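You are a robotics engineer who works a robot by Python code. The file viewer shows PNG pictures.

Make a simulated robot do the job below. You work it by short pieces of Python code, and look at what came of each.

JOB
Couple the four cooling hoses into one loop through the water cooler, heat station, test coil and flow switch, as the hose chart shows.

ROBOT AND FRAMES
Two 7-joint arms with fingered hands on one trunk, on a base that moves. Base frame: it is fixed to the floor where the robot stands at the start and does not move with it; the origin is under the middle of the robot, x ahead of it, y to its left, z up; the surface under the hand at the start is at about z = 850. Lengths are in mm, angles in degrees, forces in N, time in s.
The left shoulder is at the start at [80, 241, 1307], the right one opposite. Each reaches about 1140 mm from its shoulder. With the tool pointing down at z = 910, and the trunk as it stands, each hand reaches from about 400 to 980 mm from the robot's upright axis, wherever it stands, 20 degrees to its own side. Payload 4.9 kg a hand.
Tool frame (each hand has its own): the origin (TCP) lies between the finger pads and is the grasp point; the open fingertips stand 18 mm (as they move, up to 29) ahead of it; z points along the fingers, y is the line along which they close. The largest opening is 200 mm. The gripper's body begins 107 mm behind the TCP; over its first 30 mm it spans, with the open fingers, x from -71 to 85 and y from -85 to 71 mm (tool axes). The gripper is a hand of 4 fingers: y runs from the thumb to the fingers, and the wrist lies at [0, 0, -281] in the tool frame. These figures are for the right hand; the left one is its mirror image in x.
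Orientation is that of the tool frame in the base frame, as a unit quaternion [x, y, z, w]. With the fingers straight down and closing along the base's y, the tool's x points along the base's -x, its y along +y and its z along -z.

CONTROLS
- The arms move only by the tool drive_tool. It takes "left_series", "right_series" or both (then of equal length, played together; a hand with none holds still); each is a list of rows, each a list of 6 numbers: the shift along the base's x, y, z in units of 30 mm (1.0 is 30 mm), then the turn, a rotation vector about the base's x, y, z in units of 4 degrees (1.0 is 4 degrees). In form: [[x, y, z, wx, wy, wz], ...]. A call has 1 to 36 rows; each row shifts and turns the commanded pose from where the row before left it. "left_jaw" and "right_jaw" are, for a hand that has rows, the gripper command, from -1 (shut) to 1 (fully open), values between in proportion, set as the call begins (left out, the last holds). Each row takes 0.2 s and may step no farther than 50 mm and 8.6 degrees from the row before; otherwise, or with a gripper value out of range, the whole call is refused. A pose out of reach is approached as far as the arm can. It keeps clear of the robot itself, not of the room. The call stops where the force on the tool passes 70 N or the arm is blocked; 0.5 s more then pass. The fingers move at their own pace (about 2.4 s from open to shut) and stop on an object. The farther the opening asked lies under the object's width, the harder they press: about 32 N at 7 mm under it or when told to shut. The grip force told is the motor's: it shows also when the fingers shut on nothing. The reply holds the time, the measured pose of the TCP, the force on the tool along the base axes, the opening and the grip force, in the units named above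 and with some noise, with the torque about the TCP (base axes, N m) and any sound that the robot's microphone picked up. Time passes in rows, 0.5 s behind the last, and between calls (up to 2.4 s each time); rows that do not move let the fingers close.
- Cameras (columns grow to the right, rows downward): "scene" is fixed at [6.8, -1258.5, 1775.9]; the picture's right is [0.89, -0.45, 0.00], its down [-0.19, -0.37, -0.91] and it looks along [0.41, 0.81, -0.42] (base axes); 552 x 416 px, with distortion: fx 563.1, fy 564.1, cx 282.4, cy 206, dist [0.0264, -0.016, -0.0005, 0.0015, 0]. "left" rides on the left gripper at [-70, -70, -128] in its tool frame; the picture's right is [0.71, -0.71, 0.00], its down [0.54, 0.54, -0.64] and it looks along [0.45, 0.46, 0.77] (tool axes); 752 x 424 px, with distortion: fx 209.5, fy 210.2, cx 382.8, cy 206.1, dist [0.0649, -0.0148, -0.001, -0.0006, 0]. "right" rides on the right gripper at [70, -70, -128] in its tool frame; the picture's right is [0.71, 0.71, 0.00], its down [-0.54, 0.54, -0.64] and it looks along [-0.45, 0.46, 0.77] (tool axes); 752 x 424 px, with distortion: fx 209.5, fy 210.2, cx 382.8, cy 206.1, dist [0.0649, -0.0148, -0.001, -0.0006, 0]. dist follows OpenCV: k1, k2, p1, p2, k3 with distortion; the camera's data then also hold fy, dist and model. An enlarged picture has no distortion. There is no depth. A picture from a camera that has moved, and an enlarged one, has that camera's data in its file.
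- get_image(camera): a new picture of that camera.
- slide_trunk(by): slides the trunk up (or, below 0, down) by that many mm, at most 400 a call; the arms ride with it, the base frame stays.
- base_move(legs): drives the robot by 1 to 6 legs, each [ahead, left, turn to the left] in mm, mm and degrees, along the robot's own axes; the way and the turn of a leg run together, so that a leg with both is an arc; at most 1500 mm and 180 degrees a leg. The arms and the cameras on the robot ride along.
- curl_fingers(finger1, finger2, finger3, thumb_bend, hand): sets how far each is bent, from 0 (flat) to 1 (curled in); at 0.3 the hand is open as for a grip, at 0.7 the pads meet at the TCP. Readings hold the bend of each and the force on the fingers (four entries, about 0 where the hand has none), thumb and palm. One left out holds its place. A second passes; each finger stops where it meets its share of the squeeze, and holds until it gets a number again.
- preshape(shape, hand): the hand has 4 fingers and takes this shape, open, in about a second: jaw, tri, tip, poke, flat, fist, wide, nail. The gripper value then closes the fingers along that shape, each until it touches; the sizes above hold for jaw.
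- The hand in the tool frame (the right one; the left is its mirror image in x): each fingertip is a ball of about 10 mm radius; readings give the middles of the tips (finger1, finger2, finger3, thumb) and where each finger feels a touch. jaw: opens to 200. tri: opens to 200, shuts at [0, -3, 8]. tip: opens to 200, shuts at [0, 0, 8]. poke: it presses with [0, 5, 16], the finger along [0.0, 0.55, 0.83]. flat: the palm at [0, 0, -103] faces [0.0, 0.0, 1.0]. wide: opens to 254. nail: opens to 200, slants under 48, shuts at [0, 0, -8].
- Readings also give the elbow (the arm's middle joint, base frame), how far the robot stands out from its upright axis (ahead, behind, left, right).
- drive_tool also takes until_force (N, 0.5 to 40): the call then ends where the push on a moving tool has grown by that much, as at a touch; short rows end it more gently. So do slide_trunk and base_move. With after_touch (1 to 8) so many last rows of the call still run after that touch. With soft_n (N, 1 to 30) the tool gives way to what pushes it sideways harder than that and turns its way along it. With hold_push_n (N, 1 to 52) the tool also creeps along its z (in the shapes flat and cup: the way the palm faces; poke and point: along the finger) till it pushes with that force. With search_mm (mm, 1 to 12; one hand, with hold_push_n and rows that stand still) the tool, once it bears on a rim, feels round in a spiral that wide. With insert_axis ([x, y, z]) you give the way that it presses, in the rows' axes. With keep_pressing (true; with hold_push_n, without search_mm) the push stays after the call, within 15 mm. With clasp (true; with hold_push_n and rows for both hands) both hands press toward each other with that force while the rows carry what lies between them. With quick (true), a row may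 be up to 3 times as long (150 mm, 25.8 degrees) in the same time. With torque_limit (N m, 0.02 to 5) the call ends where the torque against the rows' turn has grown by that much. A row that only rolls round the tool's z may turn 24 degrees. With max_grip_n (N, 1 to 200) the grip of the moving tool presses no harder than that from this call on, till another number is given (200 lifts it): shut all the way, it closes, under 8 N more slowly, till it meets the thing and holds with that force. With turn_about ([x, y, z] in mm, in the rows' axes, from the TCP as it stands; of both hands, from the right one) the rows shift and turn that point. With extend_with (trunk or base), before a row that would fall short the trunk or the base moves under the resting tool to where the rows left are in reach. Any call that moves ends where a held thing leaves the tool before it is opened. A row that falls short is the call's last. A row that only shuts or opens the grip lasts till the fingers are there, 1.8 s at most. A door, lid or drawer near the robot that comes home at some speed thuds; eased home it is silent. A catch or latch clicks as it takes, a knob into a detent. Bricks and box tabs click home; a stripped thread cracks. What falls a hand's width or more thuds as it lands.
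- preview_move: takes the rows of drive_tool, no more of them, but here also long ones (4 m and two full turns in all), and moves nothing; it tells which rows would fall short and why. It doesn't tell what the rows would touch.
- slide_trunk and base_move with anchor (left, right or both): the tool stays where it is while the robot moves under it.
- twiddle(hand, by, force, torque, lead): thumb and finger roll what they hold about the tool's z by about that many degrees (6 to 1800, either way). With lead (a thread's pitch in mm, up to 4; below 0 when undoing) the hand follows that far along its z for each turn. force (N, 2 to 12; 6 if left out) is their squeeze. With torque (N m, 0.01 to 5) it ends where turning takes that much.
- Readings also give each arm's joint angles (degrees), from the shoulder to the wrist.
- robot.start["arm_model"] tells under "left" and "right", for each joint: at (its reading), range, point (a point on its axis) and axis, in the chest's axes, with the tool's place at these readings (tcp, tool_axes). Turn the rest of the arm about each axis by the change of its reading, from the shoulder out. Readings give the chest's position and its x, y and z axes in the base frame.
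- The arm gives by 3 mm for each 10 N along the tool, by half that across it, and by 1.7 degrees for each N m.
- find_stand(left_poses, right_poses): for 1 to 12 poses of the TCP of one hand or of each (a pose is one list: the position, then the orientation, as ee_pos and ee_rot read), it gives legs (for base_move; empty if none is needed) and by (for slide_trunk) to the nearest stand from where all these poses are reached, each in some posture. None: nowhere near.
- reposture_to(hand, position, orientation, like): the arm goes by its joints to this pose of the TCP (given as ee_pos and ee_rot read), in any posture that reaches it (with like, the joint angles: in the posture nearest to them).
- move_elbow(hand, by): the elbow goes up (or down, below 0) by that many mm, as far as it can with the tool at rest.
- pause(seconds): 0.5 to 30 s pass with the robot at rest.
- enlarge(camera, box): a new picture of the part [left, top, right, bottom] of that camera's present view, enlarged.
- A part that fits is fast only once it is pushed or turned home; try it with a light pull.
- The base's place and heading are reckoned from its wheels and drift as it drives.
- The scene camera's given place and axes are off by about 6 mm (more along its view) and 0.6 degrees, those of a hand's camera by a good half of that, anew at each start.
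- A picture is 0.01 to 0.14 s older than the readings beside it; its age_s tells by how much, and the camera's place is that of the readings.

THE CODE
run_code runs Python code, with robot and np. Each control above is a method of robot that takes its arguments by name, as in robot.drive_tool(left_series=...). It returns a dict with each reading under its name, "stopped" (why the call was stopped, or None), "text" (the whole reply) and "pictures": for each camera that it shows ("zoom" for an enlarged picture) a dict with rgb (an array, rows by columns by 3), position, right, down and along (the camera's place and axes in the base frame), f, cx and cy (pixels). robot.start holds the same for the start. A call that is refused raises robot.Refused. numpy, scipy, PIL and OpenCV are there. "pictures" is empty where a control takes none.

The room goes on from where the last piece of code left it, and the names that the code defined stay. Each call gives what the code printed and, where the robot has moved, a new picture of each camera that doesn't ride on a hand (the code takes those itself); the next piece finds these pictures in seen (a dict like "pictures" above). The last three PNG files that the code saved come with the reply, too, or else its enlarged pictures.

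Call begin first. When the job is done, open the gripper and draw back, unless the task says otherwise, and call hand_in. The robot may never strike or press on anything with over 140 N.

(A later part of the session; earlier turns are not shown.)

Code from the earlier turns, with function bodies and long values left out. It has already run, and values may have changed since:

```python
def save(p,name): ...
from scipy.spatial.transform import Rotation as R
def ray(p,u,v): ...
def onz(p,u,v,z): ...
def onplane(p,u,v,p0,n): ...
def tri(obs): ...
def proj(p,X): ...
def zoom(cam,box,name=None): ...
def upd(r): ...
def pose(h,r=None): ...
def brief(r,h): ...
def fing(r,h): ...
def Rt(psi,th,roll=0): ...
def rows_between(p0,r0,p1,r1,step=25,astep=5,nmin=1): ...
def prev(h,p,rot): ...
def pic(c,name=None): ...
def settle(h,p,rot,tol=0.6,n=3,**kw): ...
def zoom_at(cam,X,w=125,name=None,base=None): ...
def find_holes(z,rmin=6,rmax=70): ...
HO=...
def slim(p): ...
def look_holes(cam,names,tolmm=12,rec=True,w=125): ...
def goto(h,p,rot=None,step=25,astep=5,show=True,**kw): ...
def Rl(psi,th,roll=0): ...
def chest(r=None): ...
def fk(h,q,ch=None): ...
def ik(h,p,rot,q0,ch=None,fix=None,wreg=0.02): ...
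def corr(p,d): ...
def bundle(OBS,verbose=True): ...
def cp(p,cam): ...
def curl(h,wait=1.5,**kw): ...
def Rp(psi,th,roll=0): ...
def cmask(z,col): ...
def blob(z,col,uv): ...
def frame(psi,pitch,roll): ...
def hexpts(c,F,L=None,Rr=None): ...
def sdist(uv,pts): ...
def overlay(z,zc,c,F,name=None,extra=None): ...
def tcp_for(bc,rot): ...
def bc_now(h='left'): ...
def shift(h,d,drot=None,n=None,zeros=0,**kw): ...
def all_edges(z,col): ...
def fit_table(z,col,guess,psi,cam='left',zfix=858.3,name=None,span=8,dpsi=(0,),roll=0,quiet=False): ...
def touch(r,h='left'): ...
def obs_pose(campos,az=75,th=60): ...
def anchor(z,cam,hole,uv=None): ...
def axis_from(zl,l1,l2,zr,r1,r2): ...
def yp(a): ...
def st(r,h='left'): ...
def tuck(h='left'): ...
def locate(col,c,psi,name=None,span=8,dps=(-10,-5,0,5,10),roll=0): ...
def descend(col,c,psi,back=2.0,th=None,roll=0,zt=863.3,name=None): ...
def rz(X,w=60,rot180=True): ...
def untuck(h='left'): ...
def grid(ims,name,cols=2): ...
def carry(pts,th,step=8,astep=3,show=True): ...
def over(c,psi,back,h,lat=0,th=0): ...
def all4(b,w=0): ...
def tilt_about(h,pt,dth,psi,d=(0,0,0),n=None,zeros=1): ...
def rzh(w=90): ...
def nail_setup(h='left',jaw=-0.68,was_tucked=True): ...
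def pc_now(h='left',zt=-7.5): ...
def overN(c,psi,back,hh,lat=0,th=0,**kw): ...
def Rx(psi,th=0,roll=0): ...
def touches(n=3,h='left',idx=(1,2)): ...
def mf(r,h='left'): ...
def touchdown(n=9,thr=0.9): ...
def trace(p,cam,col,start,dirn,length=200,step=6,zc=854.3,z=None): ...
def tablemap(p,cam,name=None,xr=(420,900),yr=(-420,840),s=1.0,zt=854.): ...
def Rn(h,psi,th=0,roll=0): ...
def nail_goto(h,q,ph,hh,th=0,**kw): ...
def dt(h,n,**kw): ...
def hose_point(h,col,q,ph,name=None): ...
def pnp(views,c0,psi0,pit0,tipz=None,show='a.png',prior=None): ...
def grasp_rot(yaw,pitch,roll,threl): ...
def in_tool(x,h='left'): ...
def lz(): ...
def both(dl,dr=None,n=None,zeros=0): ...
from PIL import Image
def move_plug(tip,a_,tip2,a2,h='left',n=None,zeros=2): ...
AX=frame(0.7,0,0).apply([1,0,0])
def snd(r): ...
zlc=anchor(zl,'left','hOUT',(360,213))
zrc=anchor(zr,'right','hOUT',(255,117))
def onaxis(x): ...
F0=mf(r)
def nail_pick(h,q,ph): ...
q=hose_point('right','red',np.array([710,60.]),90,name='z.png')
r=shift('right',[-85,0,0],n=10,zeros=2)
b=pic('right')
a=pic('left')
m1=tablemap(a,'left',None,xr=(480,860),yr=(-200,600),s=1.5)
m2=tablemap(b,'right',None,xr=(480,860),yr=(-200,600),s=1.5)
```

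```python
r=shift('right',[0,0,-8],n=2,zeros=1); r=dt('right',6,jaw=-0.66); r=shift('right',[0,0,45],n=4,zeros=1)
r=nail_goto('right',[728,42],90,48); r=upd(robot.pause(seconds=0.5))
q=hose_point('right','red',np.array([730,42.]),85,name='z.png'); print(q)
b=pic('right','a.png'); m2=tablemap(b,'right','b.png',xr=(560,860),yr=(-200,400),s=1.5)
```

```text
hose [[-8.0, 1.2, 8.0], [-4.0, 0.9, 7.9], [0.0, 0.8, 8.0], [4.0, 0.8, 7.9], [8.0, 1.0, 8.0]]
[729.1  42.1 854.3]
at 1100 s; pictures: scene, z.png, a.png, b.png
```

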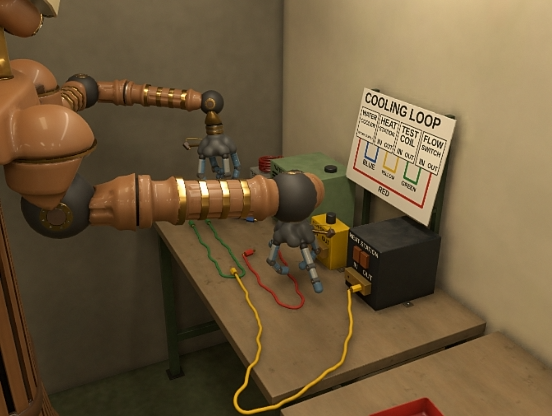

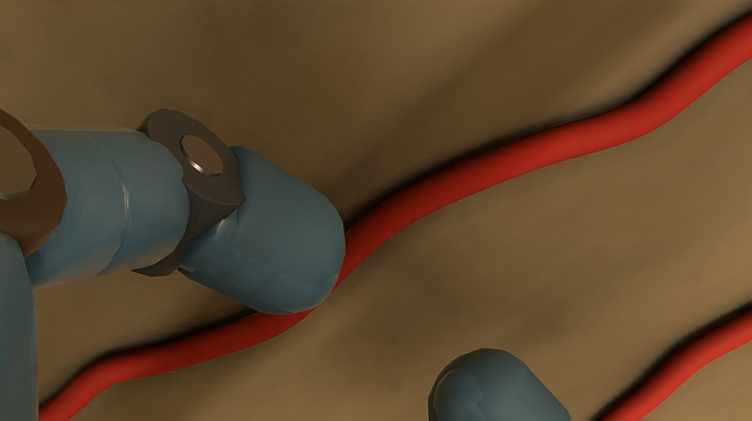

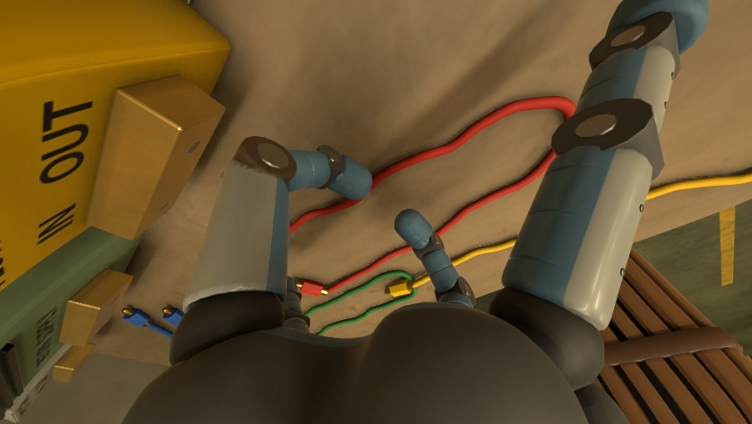

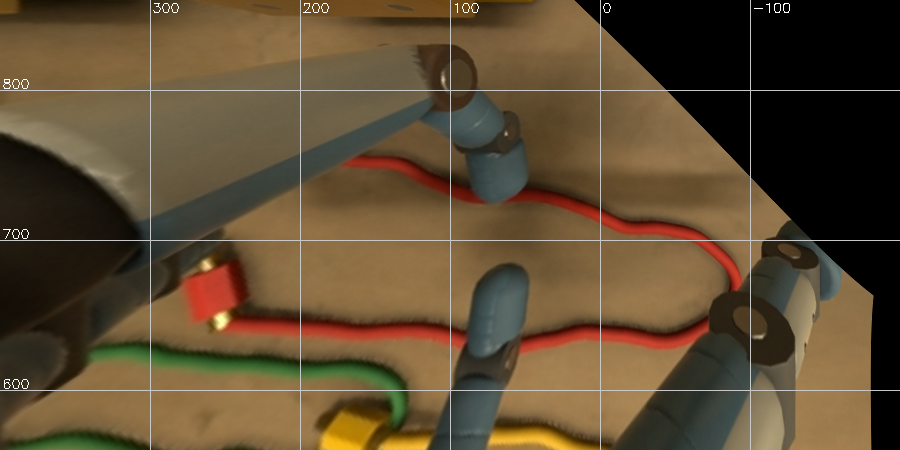

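```python
r=nail_pick('right',q,90)
r=nail_goto('right',[690,25],92,70,10,step=8,astep=2)
r=nail_goto('right',[675,-5],92,112,10,step=8,astep=2); r=upd(robot.pause(seconds=1)); st(r,'right')
r=goto('left',[700,260,990],Rp(95,-10),step=15,astep=4,show=False); r=upd(robot.pause(seconds=0.6))
a=pic('left'); b=pic('right'); grid([a['rgb'],b['rgb']],'a.png',cols=1); zoom('scene',[200,200,360,320],'b.png')
```

```text
pre [729.6  43.4 863.8] [ 0.3  0.2 -0.3]
press [730.8  44.1 859.3] [0.1 0.  1.9]
t 1107.0 bend [0.11, 0.74, 0.12, 0.65] ff [3.9, 0.1, 1.9, 0.1, 0.0] tips [[135.1, -0.7, -3.8], [-0.5, 12.4, -7.1], [-136.1, 0.2, -6.0], [0.1, -10.4, -7.0]] ['right_touch: [[134.8, 0.0, 3.3], -, [-136.5, -0.4, 3.1], -]'] F [-0.19, -0.18, 3.98] 
t 1109.2 bend [0.17, 0.74, 0.22, 0.65] ff [0.1, 0.0, 0.0, 0.0, 0.0] tips [[126.6, 0.3, 1.7], [-0.5, 12.4, -7.1], [-121.3, 0.2, 3.7], [0.1, -10.4, -7.0]] [] F [0.09, 0.12, -0.35] 
t 1114.1 bend [0.17, 0.74, 0.22, 0.65] ff [0.0, 0.1, 0.0, 0.0, 0.0] tips [[126.6, 0.3, 1.7], [-0.5, 12.4, -7.1], [-121.3, 0.2, 3.7], [0.1, -10.4, -7.0]] [] F [0.07, 0.1, -0.6]
at 1118 s; pictures: scene, a.png, b.png
```

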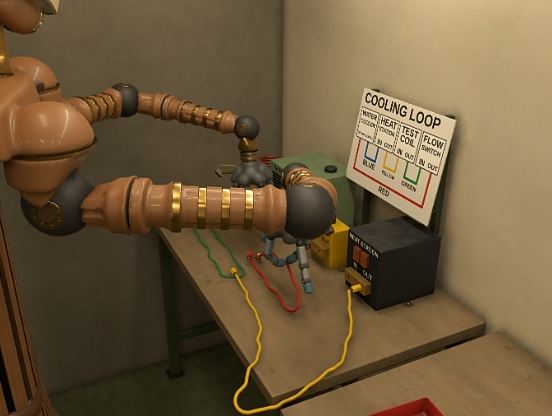

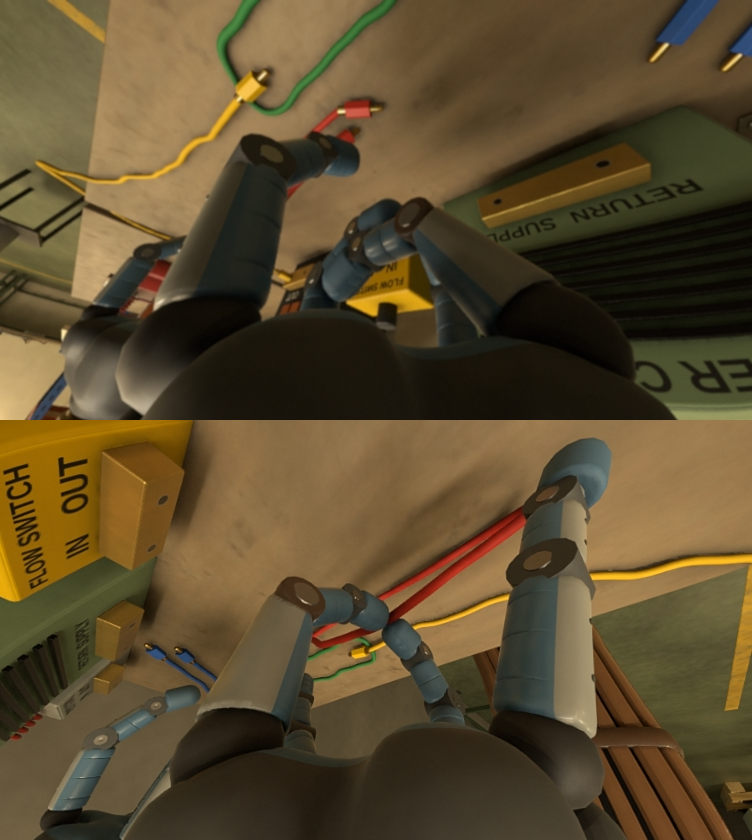

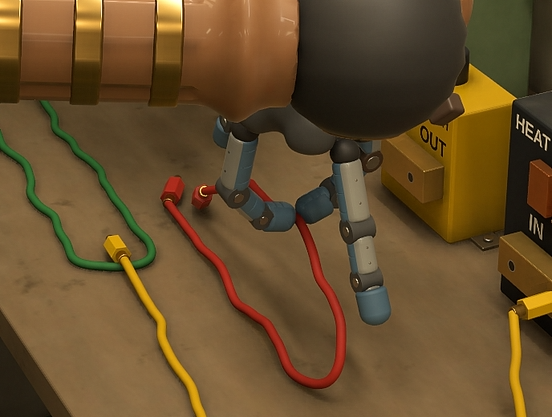

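```python
t0=onz(cp(a,'left'),357,129,852.5); print(t0)
def hover(t0,psi=95,hh=85):
    rot=Rp(psi,-10); off=R.from_euler('z',psi-95,degrees=True).apply([12,-25,hh])
    r=goto('left',tcp_for(t0+off,rot),rot,step=12,astep=3,show=False); r=upd(robot.pause(seconds=0.6)); return r
r=hover(t0)
zl=zoom_at('left',t0+[0,-15,20],w=130,name='a.png'); zr=zoom_at('right',t0+[0,-15,20],w=80,name='b.png'); pic('left','c.png')
```

```text
[682.6 211.4 852.5]
at 1121 s; pictures: scene, a.png, b.png, c.png
```

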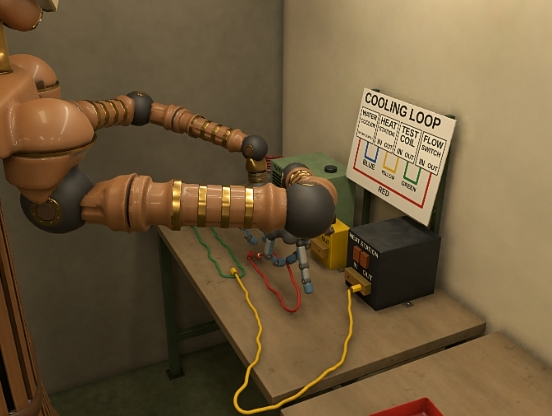

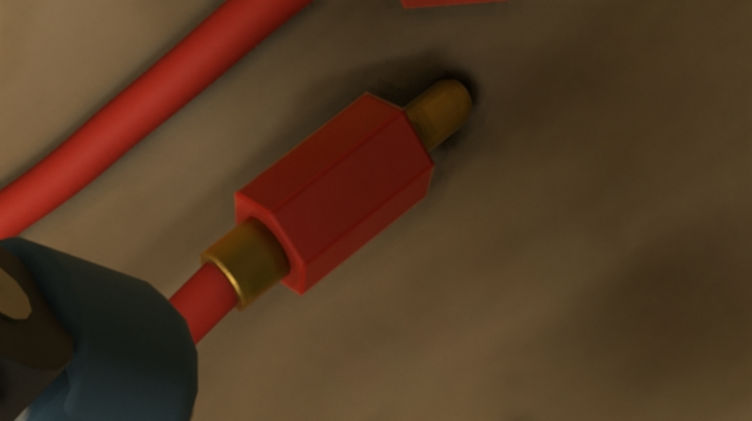

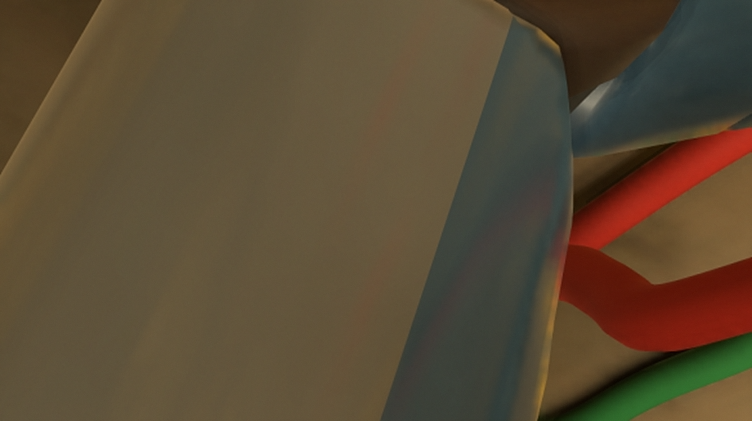

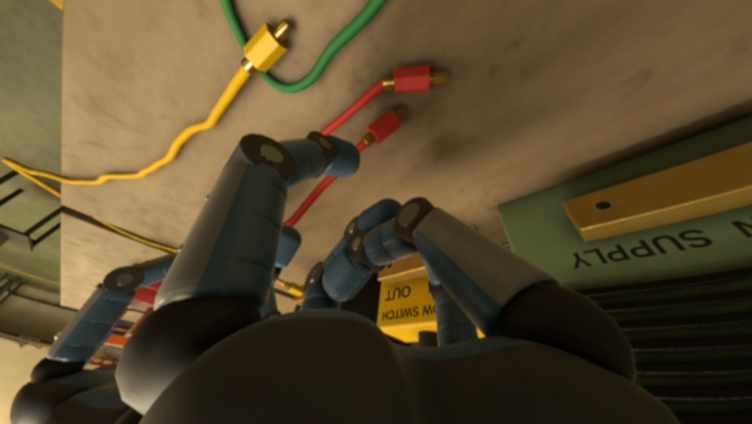

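```python
x=pnp([(zl,cp(zl,'left'),dict(front=[(367,92),(403,109),(433,165),(427,193)],rear=[(235,194),(271,210),(305,266),(301,293)],tip=(459,95),joint=(222,277)))],t0+[0,-20,20],90,-40,tipz=852.5)
```

```text
pose c [679.7 192.1 870.2] yaw 73.6 pitch -42.4 roll -16.3 rms 1.5 tip [685.6 212.  851.3]
at 1121 s; pictures: a.png
```

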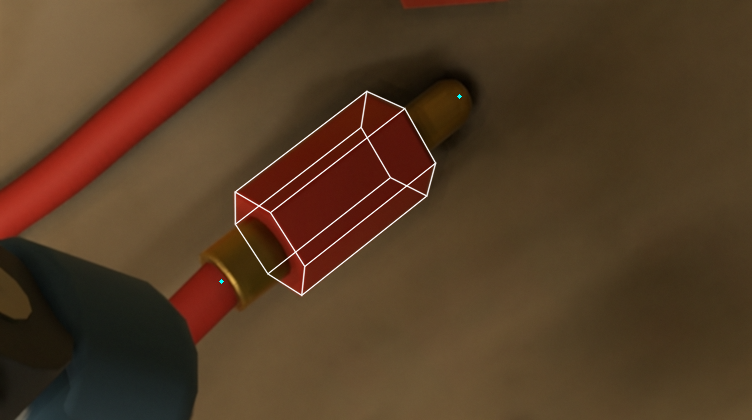

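```python
def approach(x,roll=None,threl=32,back=35):
    r0_=(x[5]+30)%60-30
    if roll is None: roll=r0_+30 if r0_<0 else r0_-30
    Fg=frame(x[3],x[4],roll); G=grasp_rot(x[3],x[4],roll,threl); pin=x[:3]+Fg.apply([-2.5,0,-1.5]); print('roll',roll,'toolz',G.apply([0,0,1]))
    r=curl('left',0,finger1=0.63,finger3=0.63)
    r=goto('left',tcp_for(pin-G.apply([0,0,back]),G),G,step=8,astep=3,show=False)
    r=upd(robot.pause(seconds=0.5)); z1=zoom('left',[330,115,460,188])
    r=goto('left',tcp_for(pin,G),G,step=6,astep=3,show=False,until_force=3); r=upd(robot.pause(seconds=0.6)); st(r); print('err',bc_now()-pin)
    z2=zoom('left',[325,145,450,215])
    grid([overlay(z1,cp(z1,'left'),x[:3],frame(*x[3:6]),extra=[28,-24]),overlay(z2,cp(z2,'left'),x[:3],frame(*x[3:6]),extra=[28,-24]),z1['rgb'],z2['rgb']],'a.png',cols=2)
    return G,z1,z2
G,z1,z2=approach(x)
```

```text
roll 13.720274610039212 toolz [-0.2 -0.1 -1. ]
t 1127.9 bend [0.63, 0.87, 0.63, 1.0] ff [0.0, 0.0, 0.1, 0.0, 0.0] tips [[-28.3, -0.2, 7.7], [0.0, -6.8, -32.4], [28.1, -0.8, 8.2], [-0.7, 33.9, -56.2]] [] F [-0.06, 0.07, -0.13] 
err [ 0.6 -0.3  0.1]
at 1128 s; pictures: scene, a.png
```

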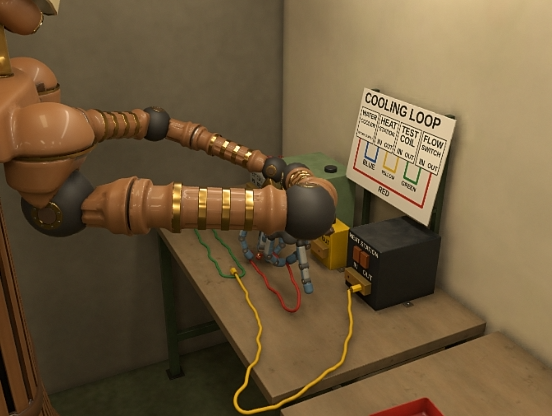

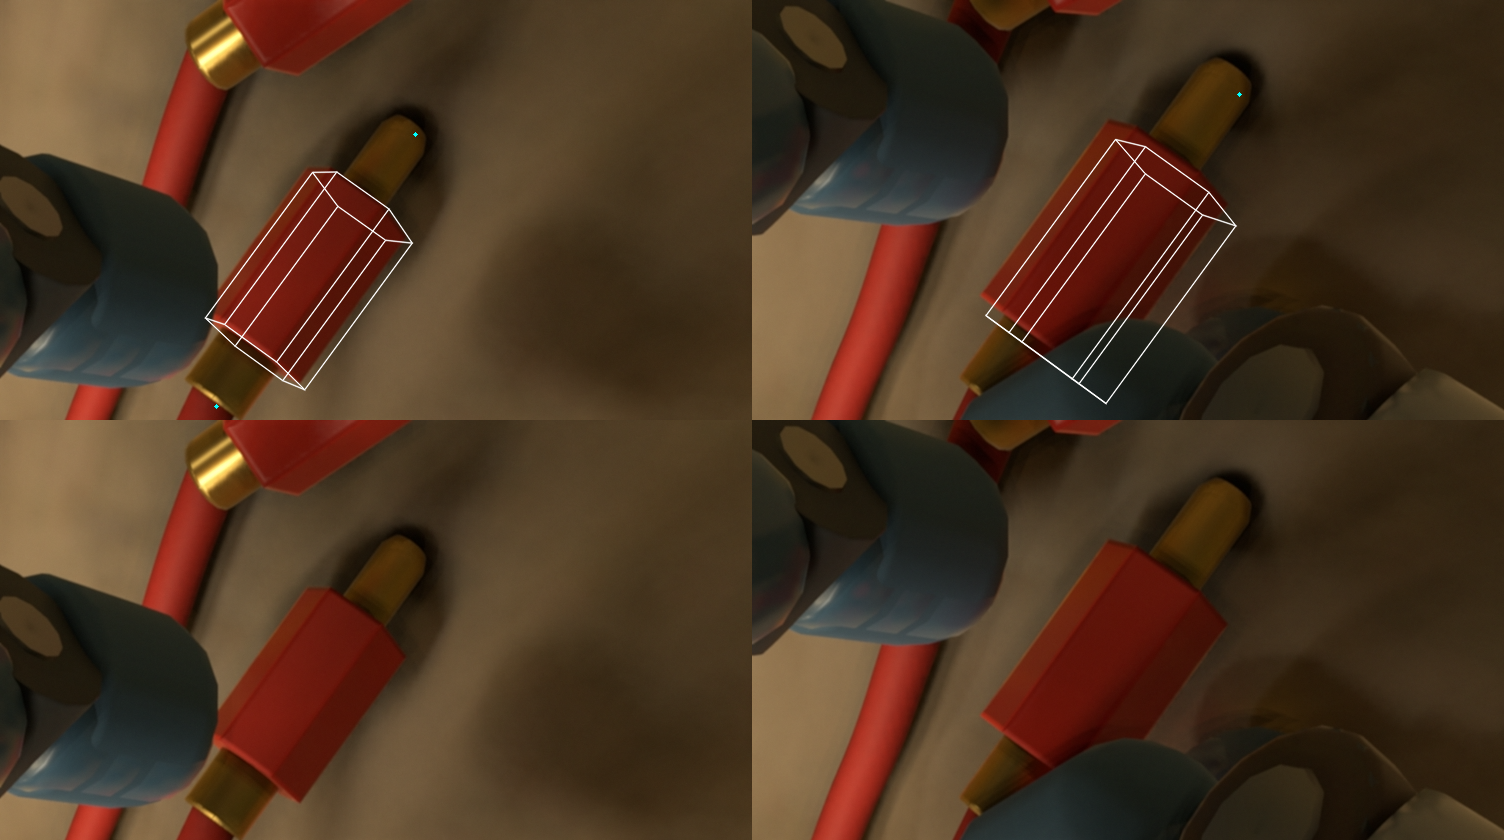

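```python
def close_pinch():
    r=curl('left',0.5,finger1=0.655,finger3=0.655); r=curl('left',0.5,finger1=0.68,finger3=0.68); st(r)
    r=curl('left',1,finger1=0.72,finger3=0.72); st(r); return r
r=close_pinch(); z3=zoom('left',[325,145,450,215])
r=both([0,0,25],n=4,zeros=2); st(r); z4=zoom('left',[325,145,450,215]); grid([z3['rgb'],z4['rgb']],'a.png')
```

```text
t 1131.2 bend [0.68, 0.87, 0.67, 1.0] ff [6.2, 0.0, 6.4, 0.1, 0.1] tips [[-14.9, -0.3, 7.6], [0.0, -6.8, -32.4], [17.4, -0.4, 9.0], [-0.2, 33.5, -55.8]] ['left_touch: [[-6.6, -0.1, 8.9], -, [8.8, -0.1, 9.0], -]'] F [-0.32, 0.28, 0.02] 
t 1133.1 bend [0.67, 0.87, 0.65, 1.0] ff [6.8, 0.0, 6.5, 0.1, 0.0] tips [[-14.1, 0.3, 10.6], [0.0, -6.8, -32.4], [17.9, -0.6, 12.1], [-0.1, 35.0, -56.0]] ['left_touch: [[-6.9, 0.4, 11.3], -, [9.8, 0.3, 11.8], -]'] F [-0.23, -0.18, 0.97] 
t 1134.4 bend [0.67, 0.87, 0.65, 1.0] ff [6.3, 0.1, 6.4, 0.0, 0.0] tips [[-14.1, 0.3, 10.6], [0.0, -6.8, -32.4], [17.9, -0.6, 12.1], [-0.1, 35.0, -56.0]] ['left_touch: [[-6.0, 0.4, 11.3], -, [9.4, -0.5, 11.0], -]'] F [-0.13, -0.17, -0.41]
at 1134 s; pictures: scene, a.png
```

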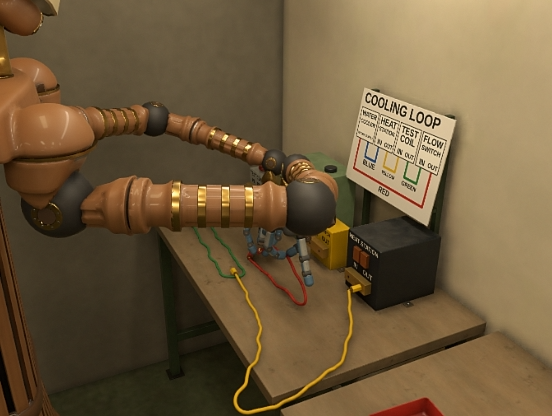

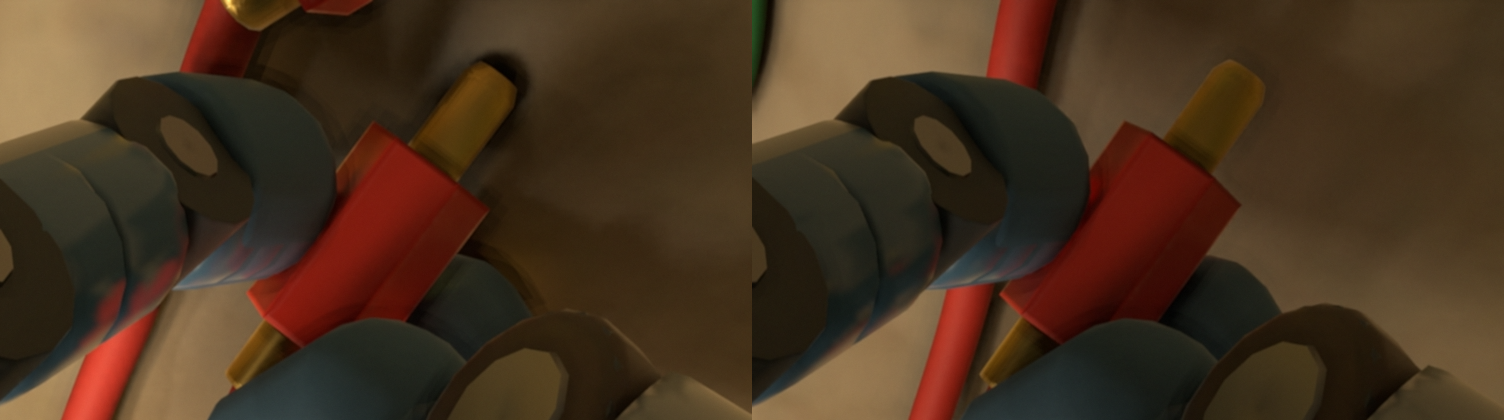

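```python
def right_release():
    r=shift('right',[0,0,-30],n=3,zeros=1); r=dt('right',6,jaw=-0.66)
    r=shift('right',[0,-30,110],n=8,zeros=1); r=upd(robot.preshape(shape='fist',hand='right')); st(r,'left'); return r
r=both([0,-50,10],n=6,zeros=1)
r=right_release()
p_,q_=obs_pose([745,-280,1000]); r=goto('right',[680,-170,1040],step=20); r=goto('right',p_,q_,step=20,astep=4)
r=shift('left',[10,0,40],n=5,zeros=0)
r=carry([(705,130,950,55),(730,90,935,25),(750,77,920,0.7),(786,76,910,0.7)],30,step=8,astep=3); r=upd(robot.pause(seconds=0.6))
def look(hole,wl=(335,125,460,195),wr=65,dx=-25):
    global zl,zr
    zl=zoom('left',list(wl)); zr=zoom_at('right',HO[hole]+[dx,0,0],w=wr); grid([zl['rgb'],zr['rgb']],'a.png',cols=1)
    print(bc_now(),'pred hole L',proj(cp(zl,'left'),HO[hole])[0],'R',proj(cp(zr,'right'),HO[hole])[0]+[0,420])
look('fOUT')
```

```text
t 1143.4 bend [0.67, 0.87, 0.65, 1.0] ff [6.4, 0.0, 6.4, 0.1, 0.0] tips [[-13.7, 0.6, 10.5], [0.0, -6.8, -32.4], [16.7, -0.4, 12.0], [-0.1, 35.0, -56.0]] ['left_touch: [[-6.3, 0.2, 11.0], -, [10.0, -0.2, 10.4], -]'] F [0.1, -0.2, -1.3] 
goto right pos [ 680.1 -169.2 1040.7] err [0.1 0.8 0.7] aerr [0. 0. 0.] F [0.6, 0.0, -0.4] stop None elbow [416.2, -537.0, 1371.5] J [46.6, 93.3, -96.9, 103.8, 97.3, -74.3, -126.6] []
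goto right pos [ 714.8 -123.5  997.5] err [-0.3 -2.5  0.9] aerr [-0.  -0.1 -0.3] F [-0.2, 0.6, -0.2] stop None elbow [287.4, -574.5, 1138.4] J [63.6, 61.4, -92.0, 100.5, 106.2, -49.2, -144.6] []
t 1154.9 bend [0.67, 0.87, 0.65, 1.0] ff [6.3, 0.0, 6.3, 0.0, 0.1] tips [[-13.7, 0.6, 10.5], [0.4, -7.7, -30.6], [17.7, 0.4, 12.0], [-0.1, 35.0, -56.0]] ['left_touch: [[-6.6, 0.0, 11.2], -, [9.9, 0.1, 11.1], -]'] F [-0.7, -0.2, 0.0] 
t 1157.5 bend [0.67, 0.87, 0.65, 1.0] ff [6.4, 0.0, 6.2, 0.1, 0.0] tips [[-13.7, 0.6, 10.5], [0.4, -7.7, -30.6], [16.3, -0.5, 11.9], [-0.1, 35.0, -56.0]] ['left_touch: [[-5.8, -0.1, 10.7], -, [10.2, -0.1, 11.1], -]'] F [-0.4, 0.2, -0.2] 
t 1159.8 bend [0.67, 0.87, 0.65, 1.0] ff [6.4, 0.0, 6.1, 0.0, 0.0] tips [[-13.7, 0.6, 10.5], [0.0, -8.4, -31.5], [16.3, -0.5, 11.9], [-0.1, 35.0, -56.0]] ['left_touch: [[-5.8, -0.1, 10.9], -, [9.9, -0.6, 10.7], -]'] F [0.1, -0.1, -0.2] 
t 1161.3 bend [0.67, 0.87, 0.65, 1.0] ff [6.2, 0.0, 6.3, 0.0, 0.0] tips [[-13.7, 0.6, 10.5], [0.0, -8.4, -31.5], [18.4, -0.2, 11.9], [-0.1, 35.0, -56.0]] ['left_touch: [[-5.9, -0.5, 11.0], -, [10.0, 0.0, 10.7], -]'] F [0.6, 0.3, 0.5] 
[784.5  73.8 910.3] pred hole L [500.3  67.6] R [250.9 534.1]
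at 1162 s; pictures: scene, a.png
```

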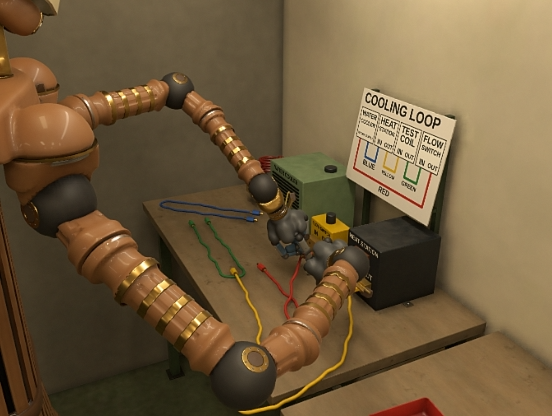

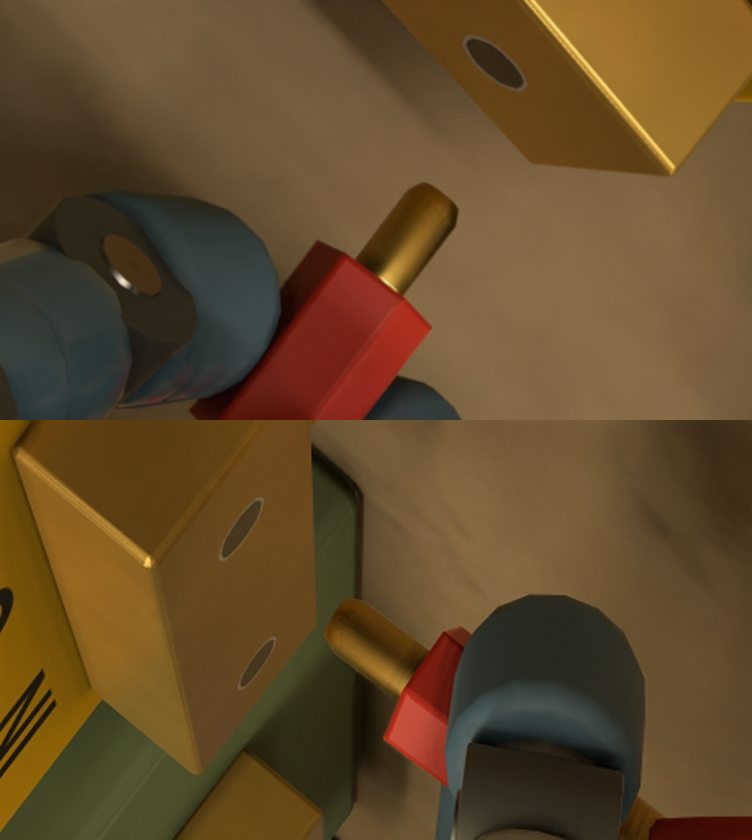

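```python
def align(hole,hl,hr,kl,kr,gap=4.0):
    global zlc,zrc,x
    def off(k): return {kk:([None if u is None else (u[0],u[1]-420) for u in v] if isinstance(v,list) else (v[0],v[1]-420)) for kk,v in k.items()}
    zlc=anchor(zl,'left',hole,hl); zrc=anchor(zr,'right',hole,(hr[0],hr[1]-420))
    kr=off(kr); kl=dict(kl,wt=1); kr['wt']=1
    def pr(x):
        if 'c1' not in kr: return [0]
        H=hexpts(x[:3],frame(*x[3:6]))[:6]; uv=proj(zrc,H); return np.concatenate([uv[np.argmin(np.linalg.norm(uv-c_,axis=1))]-c_ for c_ in kr['c1']])
    x=pnp([(zl,zlc,kl),(zr,zrc,kr)],bc_now()+[3,0,1],0,2,prior=pr,show='b.png'); in_tool(x)
    a_=frame(*x[3:6]).apply([1,0,0]); tip=x[:3]+28*a_; print('tip-hole',tip-HO[hole])
    r=move_plug(tip,a_,HO[hole]-gap*AX,AX,zeros=3); st(r)
    look(hole,(345,130,445,186),60,-12)
align('fOUT',(494,63),(241,529),dict(front=[(318,241),(344,254),(403,297),(432,327)],tip=(436,198)),dict(tip=(340,618),c1=[(462,627),(447,631),(400,697),(385,738)]))
```

```text
left anchor uv [494  63] off [ 0.  -0.9  0.4]
right anchor uv [241 109] off [-1.3  0.2 -0.4]
pose c [789.7  70.8 910.3] yaw 2.3 pitch 2.2 roll 29.6 rms 2.1 tip [817.6  71.9 911.4]
pinch along -5.0  lateral(tool x) -3.2  above axis 0.2  threl 27.9 yawrel 1.5
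tip-hole [-17.8  -4.8   1.5]
t 1163.6 bend [0.67, 0.87, 0.65, 1.0] ff [6.3, 0.0, 6.4, 0.0, 0.0] tips [[-13.7, 0.6, 10.5], [0.4, -7.9, -30.7], [18.4, -0.2, 11.9], [-0.1, 35.0, -56.0]] ['left_touch: [[-5.9, 0.0, 10.9], -, [10.5, 0.1, 10.1], -]'] F [-0.02, -0.02, -0.4] 
[798.9  80.5 911. ] pred hole L [501.  201.4] R [319.9 592.4]
at 1164 s; pictures: scene, b.png, a.png
```

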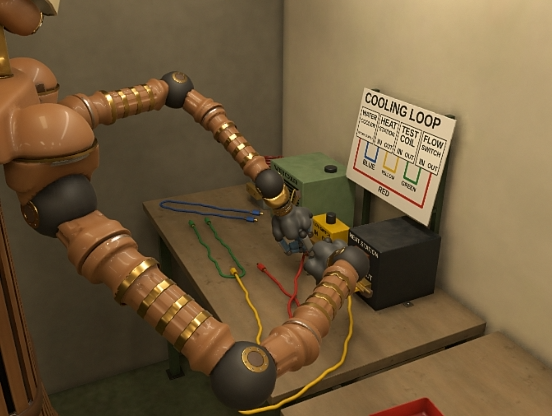

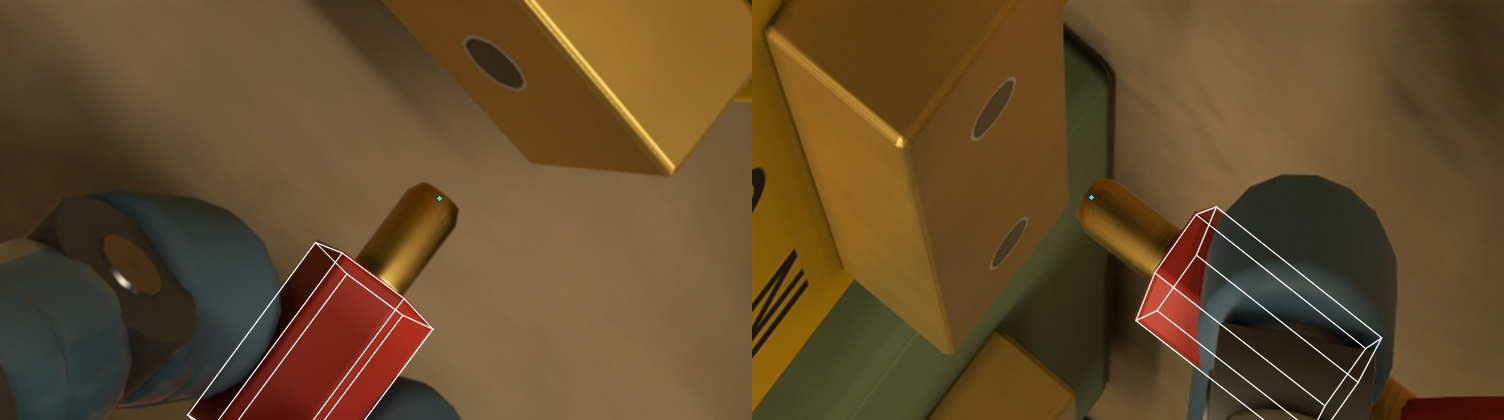

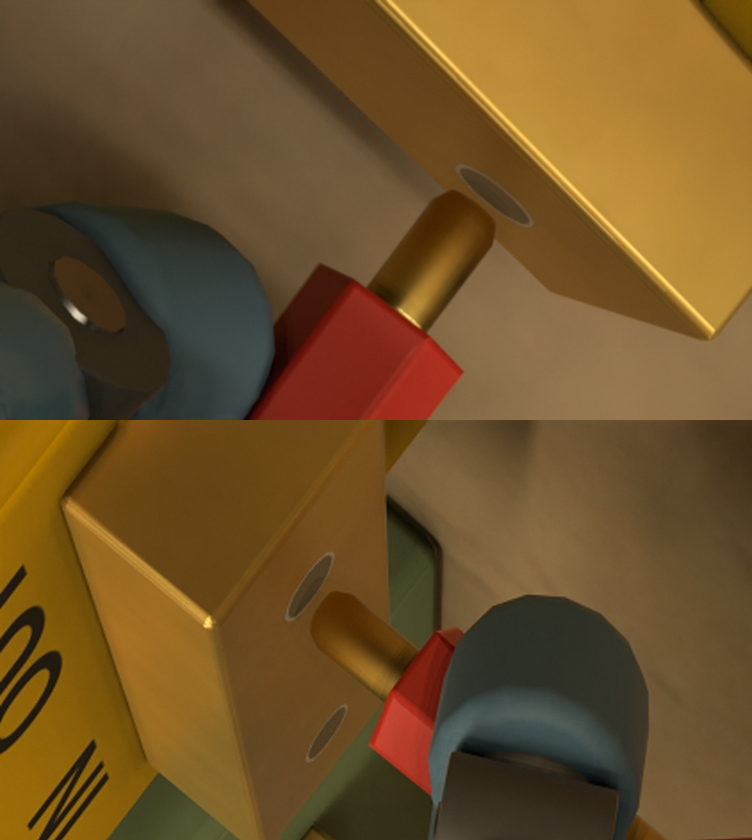

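```python
def insert(hole,hl,tl,hr,tr,fmax=8.5):
    global F0
    zlc=anchor(zl,'left',hole,hl); zrc=anchor(zr,'right',hole,(hr[0],hr[1]-420))
    tip,res=tri([(zlc,*tl),(zrc,tr[0],tr[1]-420)]); e=HO[hole]-tip; print('tip-hole',-e,res); g=e@AX; e-=AX*g
    r=shift('left',e,n=1,zeros=3); F0=mf(r); b0=bc_now(); s=0
    while s<g+20:
        r=shift('left',AX*3,n=2,zeros=2); s+=3; f=mf(r)-F0; print('s-g %.1f'%(s-g),(bc_now()-b0).round(1),f,r['left_finger forces'][:3],snd(r))
        if f[0]<-fmax or (s-g<3.5 and f[0]<-2.5): break
    look(hole,(335,135,460,205),60,-20); return r
r=insert('fOUT',(495,196),(470,208),(310,586),(326,609))
```

```text
left anchor uv [495 196] off [-0.1 -0.8  0.3]
right anchor uv [310 166] off [-1.3  0.3 -0.3]
tip-hole [-2.8  1.6  0.5] [0. 0.]
s-g 0.3 [2.9 0.  0.5] [-0.6 -0.1  0.1] [6.2, 0.1, 6.4] []
s-g 3.3 [ 5.3 -0.1  0.6] [-0.5  0.2 -0.2] [6.2, 0.0, 6.0] []
s-g 6.3 [ 9.3 -0.2 -0. ] [-2.5  0.  -0.1] [6.3, 0.1, 6.4] []
s-g 9.3 [10.7 -1.4 -0.6] [-5.2 -0.2 -0.2] [6.9, 0.0, 6.5] []
s-g 12.3 [12.9 -2.7  0.8] [-5.5  0.1 -0.1] [7.1, 0.0, 6.3] []
s-g 15.3 [14.4 -0.4  0.8] [-7.7  0.3  0.8] [7.5, 0.0, 6.4] []
s-g 18.3 [18.7 -1.9  0.4] [-9.6  0.1  2. ] [8.2, 0.0, 7.1] []
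[818.2  77.8 910.6] pred hole L [372.6 228.6] R [270.  552.1]
at 1174 s; pictures: scene, a.png
```

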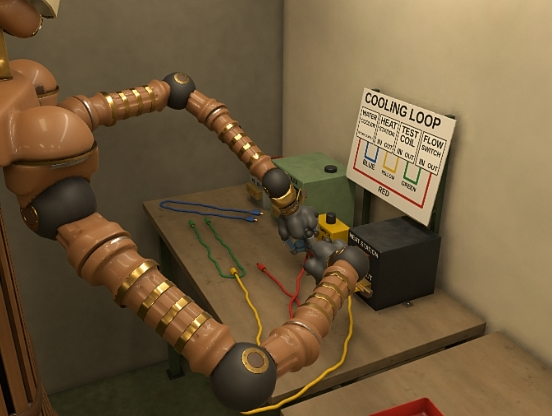

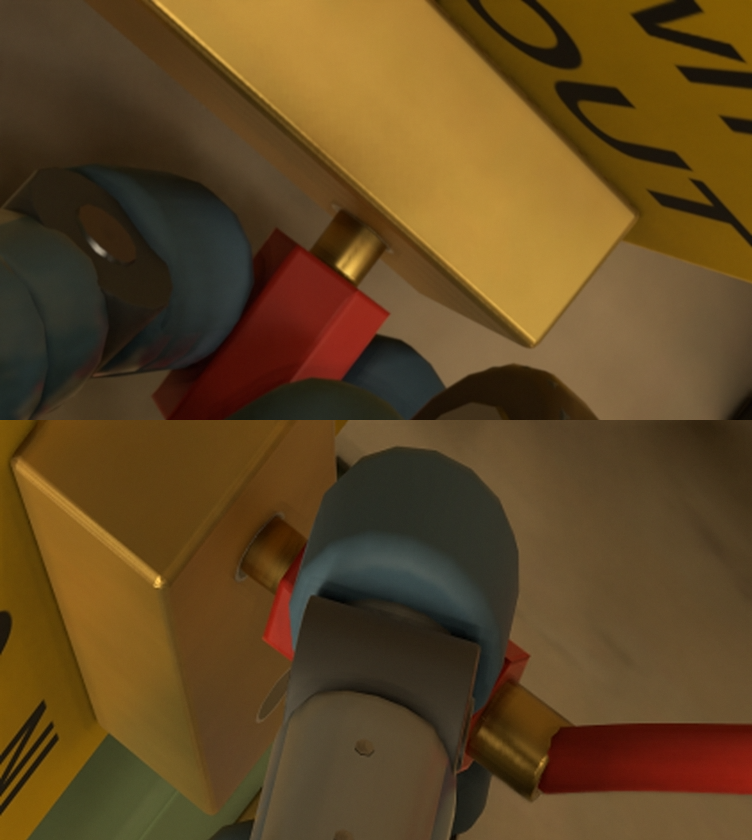

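```python
def seat(hole,th=32,off=(0,0,0),back=True):
    global F0
    if back:
        r=shift('left',-AX*9,n=3,zeros=2); print('eased',mf(r)-F0)
        r=curl('left',0.5,finger1=0.62,finger3=0.62)
    rot=Rp(0.7,th); tgt=HO[hole]-41.5*AX+np.array(off)+[0,0,0.5]-rot.apply([0,-1,10])
    r=goto('left',tgt,rot,step=5,astep=2,show=False); r=upd(robot.pause(seconds=0.6)); F0=mf(r); p1,_=pose('left'); print('err',p1-tgt)
    ims=[zoom('left',[335,125,460,195])['rgb'],zoom_at('right',HO[hole]+[-20,0,0],w=60)['rgb']]
    r=curl('left',0,finger1=0.66,finger3=0.66); r=curl('left',0,finger1=0.685,finger3=0.685); r=curl('left',1,finger1=0.74,finger3=0.74); st(r)
    s=0; snapped=False; mv=np.zeros(3)
    for i in range(8):
        f=mf(r)-F0; lat=np.clip(f*0.3,-1.2,1.2); lat[0]=0; d=AX*5+lat; mv+=d
        r=shift('left',d,n=3,zeros=2); f=mf(r)-F0; print(bc_now(),f,r['left_finger forces'][:3],snd(r))
        if snd(r): snapped=True
        if snapped or f[0]<-34 or r['stopped']: break
    if snapped:
        r=shift('left',AX*2,n=1,zeros=2); mv+=AX*2; print(mf(r)-F0,snd(r))
    ims+=[zoom('left',[335,135,460,205])['rgb'],zoom_at('right',HO[hole]+[-20,0,0],w=60)['rgb']]
    r=shift('left',-mv+(AX*6 if snapped else 0),n=6,zeros=2); print('eased',mf(r)-F0)
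    r=curl('left',0.5,finger1=0.62,finger3=0.62)
    ims+=[zoom('left',[335,125,460,195])['rgb'],zoom_at('right',HO[hole]+[-20,0,0],w=60)['rgb']]
    grid(ims,'a.png',cols=2); return snapped
print(seat('fOUT'))
```

```text
eased [ 0.8  0.2 -0.9]
err [ 0.6  0.3 -0.5]
t 1184.3 bend [0.7, 0.86, 0.69, 1.0] ff [6.5, 0.0, 5.7, 0.0, 0.0] tips [[-11.8, 0.2, 7.1], [0.3, -6.9, -30.7], [12.4, 0.9, 7.9], [-0.1, 35.0, -56.0]] ['left_touch: [[-5.8, 1.5, 8.8], -, [5.5, -0.3, 9.3], -]'] F [0.91, -0.1, 0.17] 
[795.4  76.4 911.5] [-4.1  0.   0.2] [7.4, 0.1, 6.4] []
[797.8  76.  911.5] [-9.4  0.8  0.7] [8.9, 0.1, 6.9] []
[801.4  74.3 912.9] [-14.2   0.8   1.2] [9.9, 0.0, 7.5] []
[804.1  77.  913.3] [-18.9   0.4   3.3] [11.4, 0.0, 9.4] []
[806.7  75.6 913.5] [-23.    0.4   2.4] [11.8, 0.0, 11.0] []
[810.4  75.  913.3] [-29.1   0.3   3.6] [13.8, 0.0, 13.9] []
[812.3  74.7 914.5] [-33.9  -0.3   3.6] [15.5, 0.0, 16.0] []
[818.5  77.4 916.2] [-34.2   1.5   4.8] [16.9, 0.0, 17.2] ['heard: snap']
[-36.3   2.9   6.1] []
eased [4.1 0.9 0.3]
True
at 1201 s; pictures: scene, a.png
```

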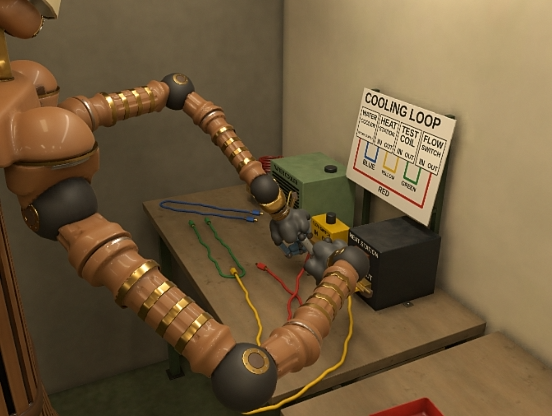

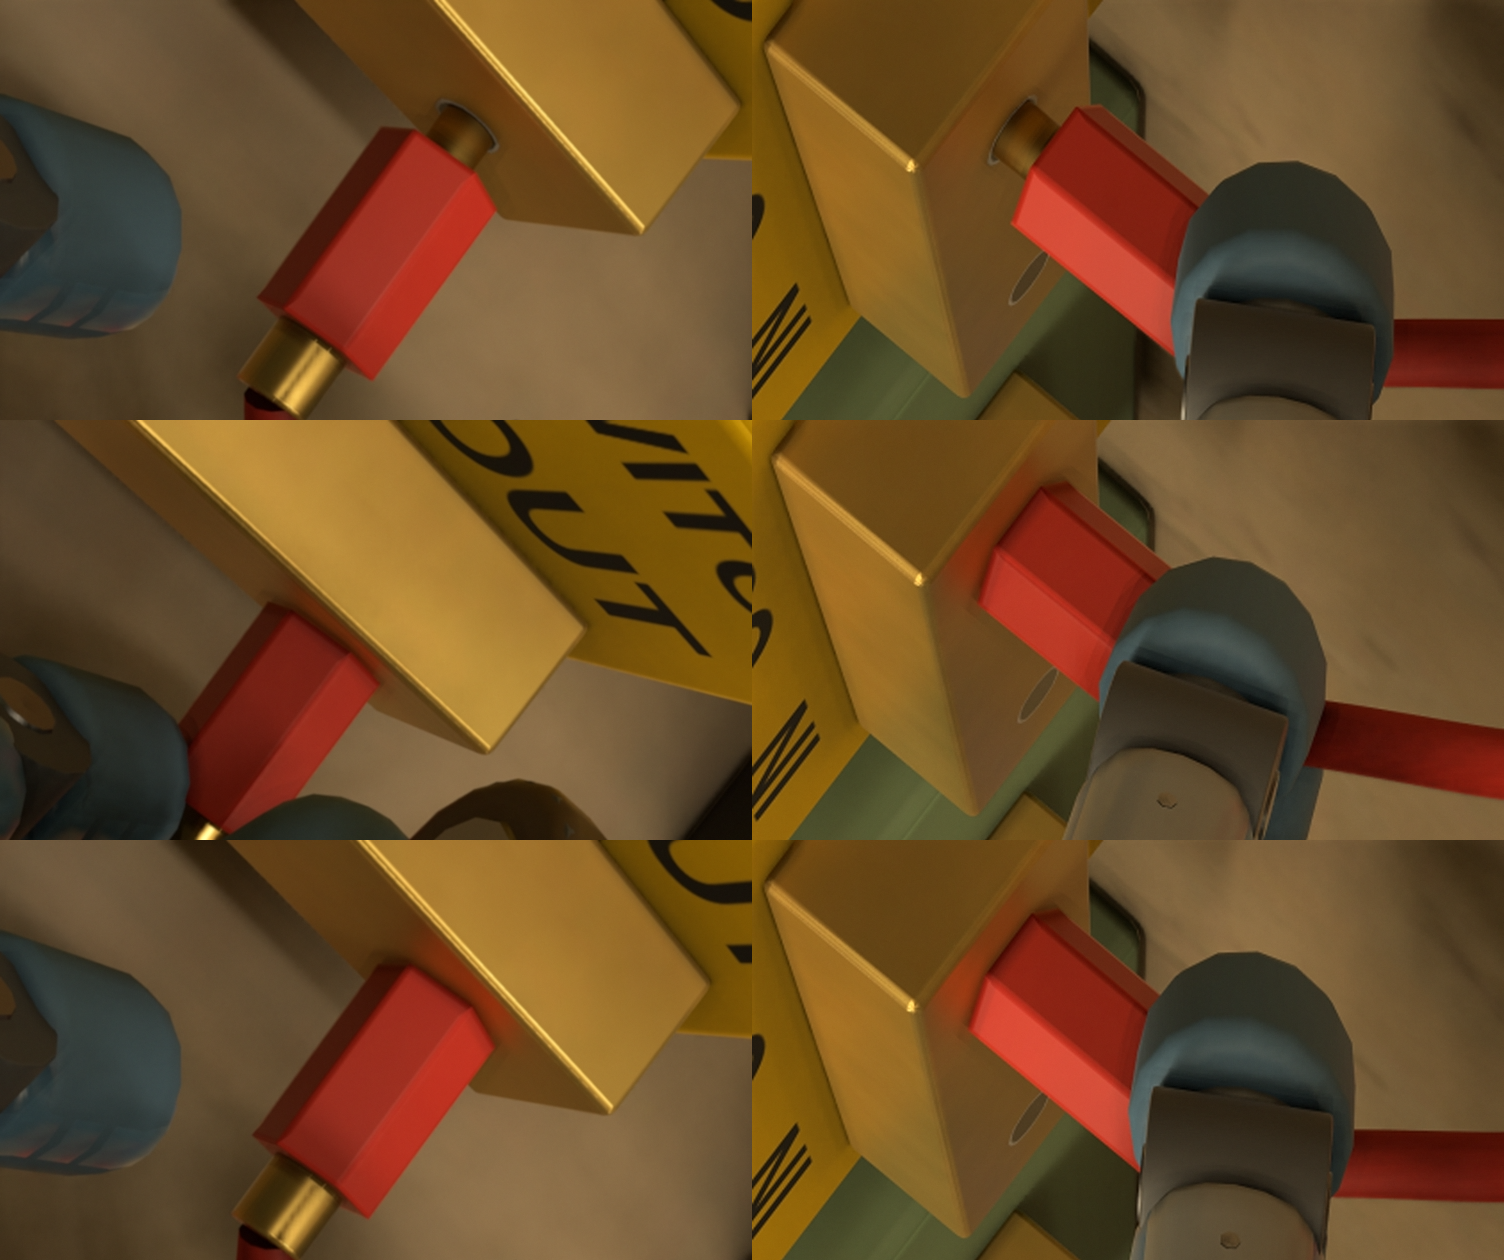

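```python
def leave():
    r=curl('left',0,finger1=0.6,finger3=0.6); r=shift('left',[-20,0,45],n=5,zeros=0); r=shift('left',[-50,20,60],n=5,zeros=1); return r
def maps(xr=(460,860),yr=(-380,420),s=1.5,cams=('left','right')):
    ps={c:pic(c) for c in cams}; Image.fromarray(np.vstack([tablemap(ps[c],c,None,xr=xr,yr=yr,s=s) for c in cams])).save('b.png'); grid([ps[c]['rgb'] for c in cams],'a.png',cols=1); return ps
r=leave()
r=goto('left',[680,330,1030],Rp(90,-10),step=20,astep=4)
r=goto('right',[650,-130,1020],Rt(85,10),step=20,astep=4,show=False)
r=upd(robot.preshape(shape='nail',hand='right')); r=dt('right',8,jaw=-0.66,max_grip_n=5)
r=goto('right',[640,-100,1000],Rt(85,0),step=20,astep=4,show=False)
ps=maps(); zoom('scene',[200,230,400,380],'c.png')
```

```text
goto left pos [ 678.9  331.4 1029.4] err [-1.1  1.4 -0.6] aerr [ 0.1 -0.1  0. ] F [-0.5, 0.1, 0.1] stop None elbow [342.0, 600.6, 1423.0] J [59.1, 100.4, -105.4, 101.1, 105.7, -66.6, -53.3] []
at 1222 s; pictures: scene, b.png, a.png, c.png
```

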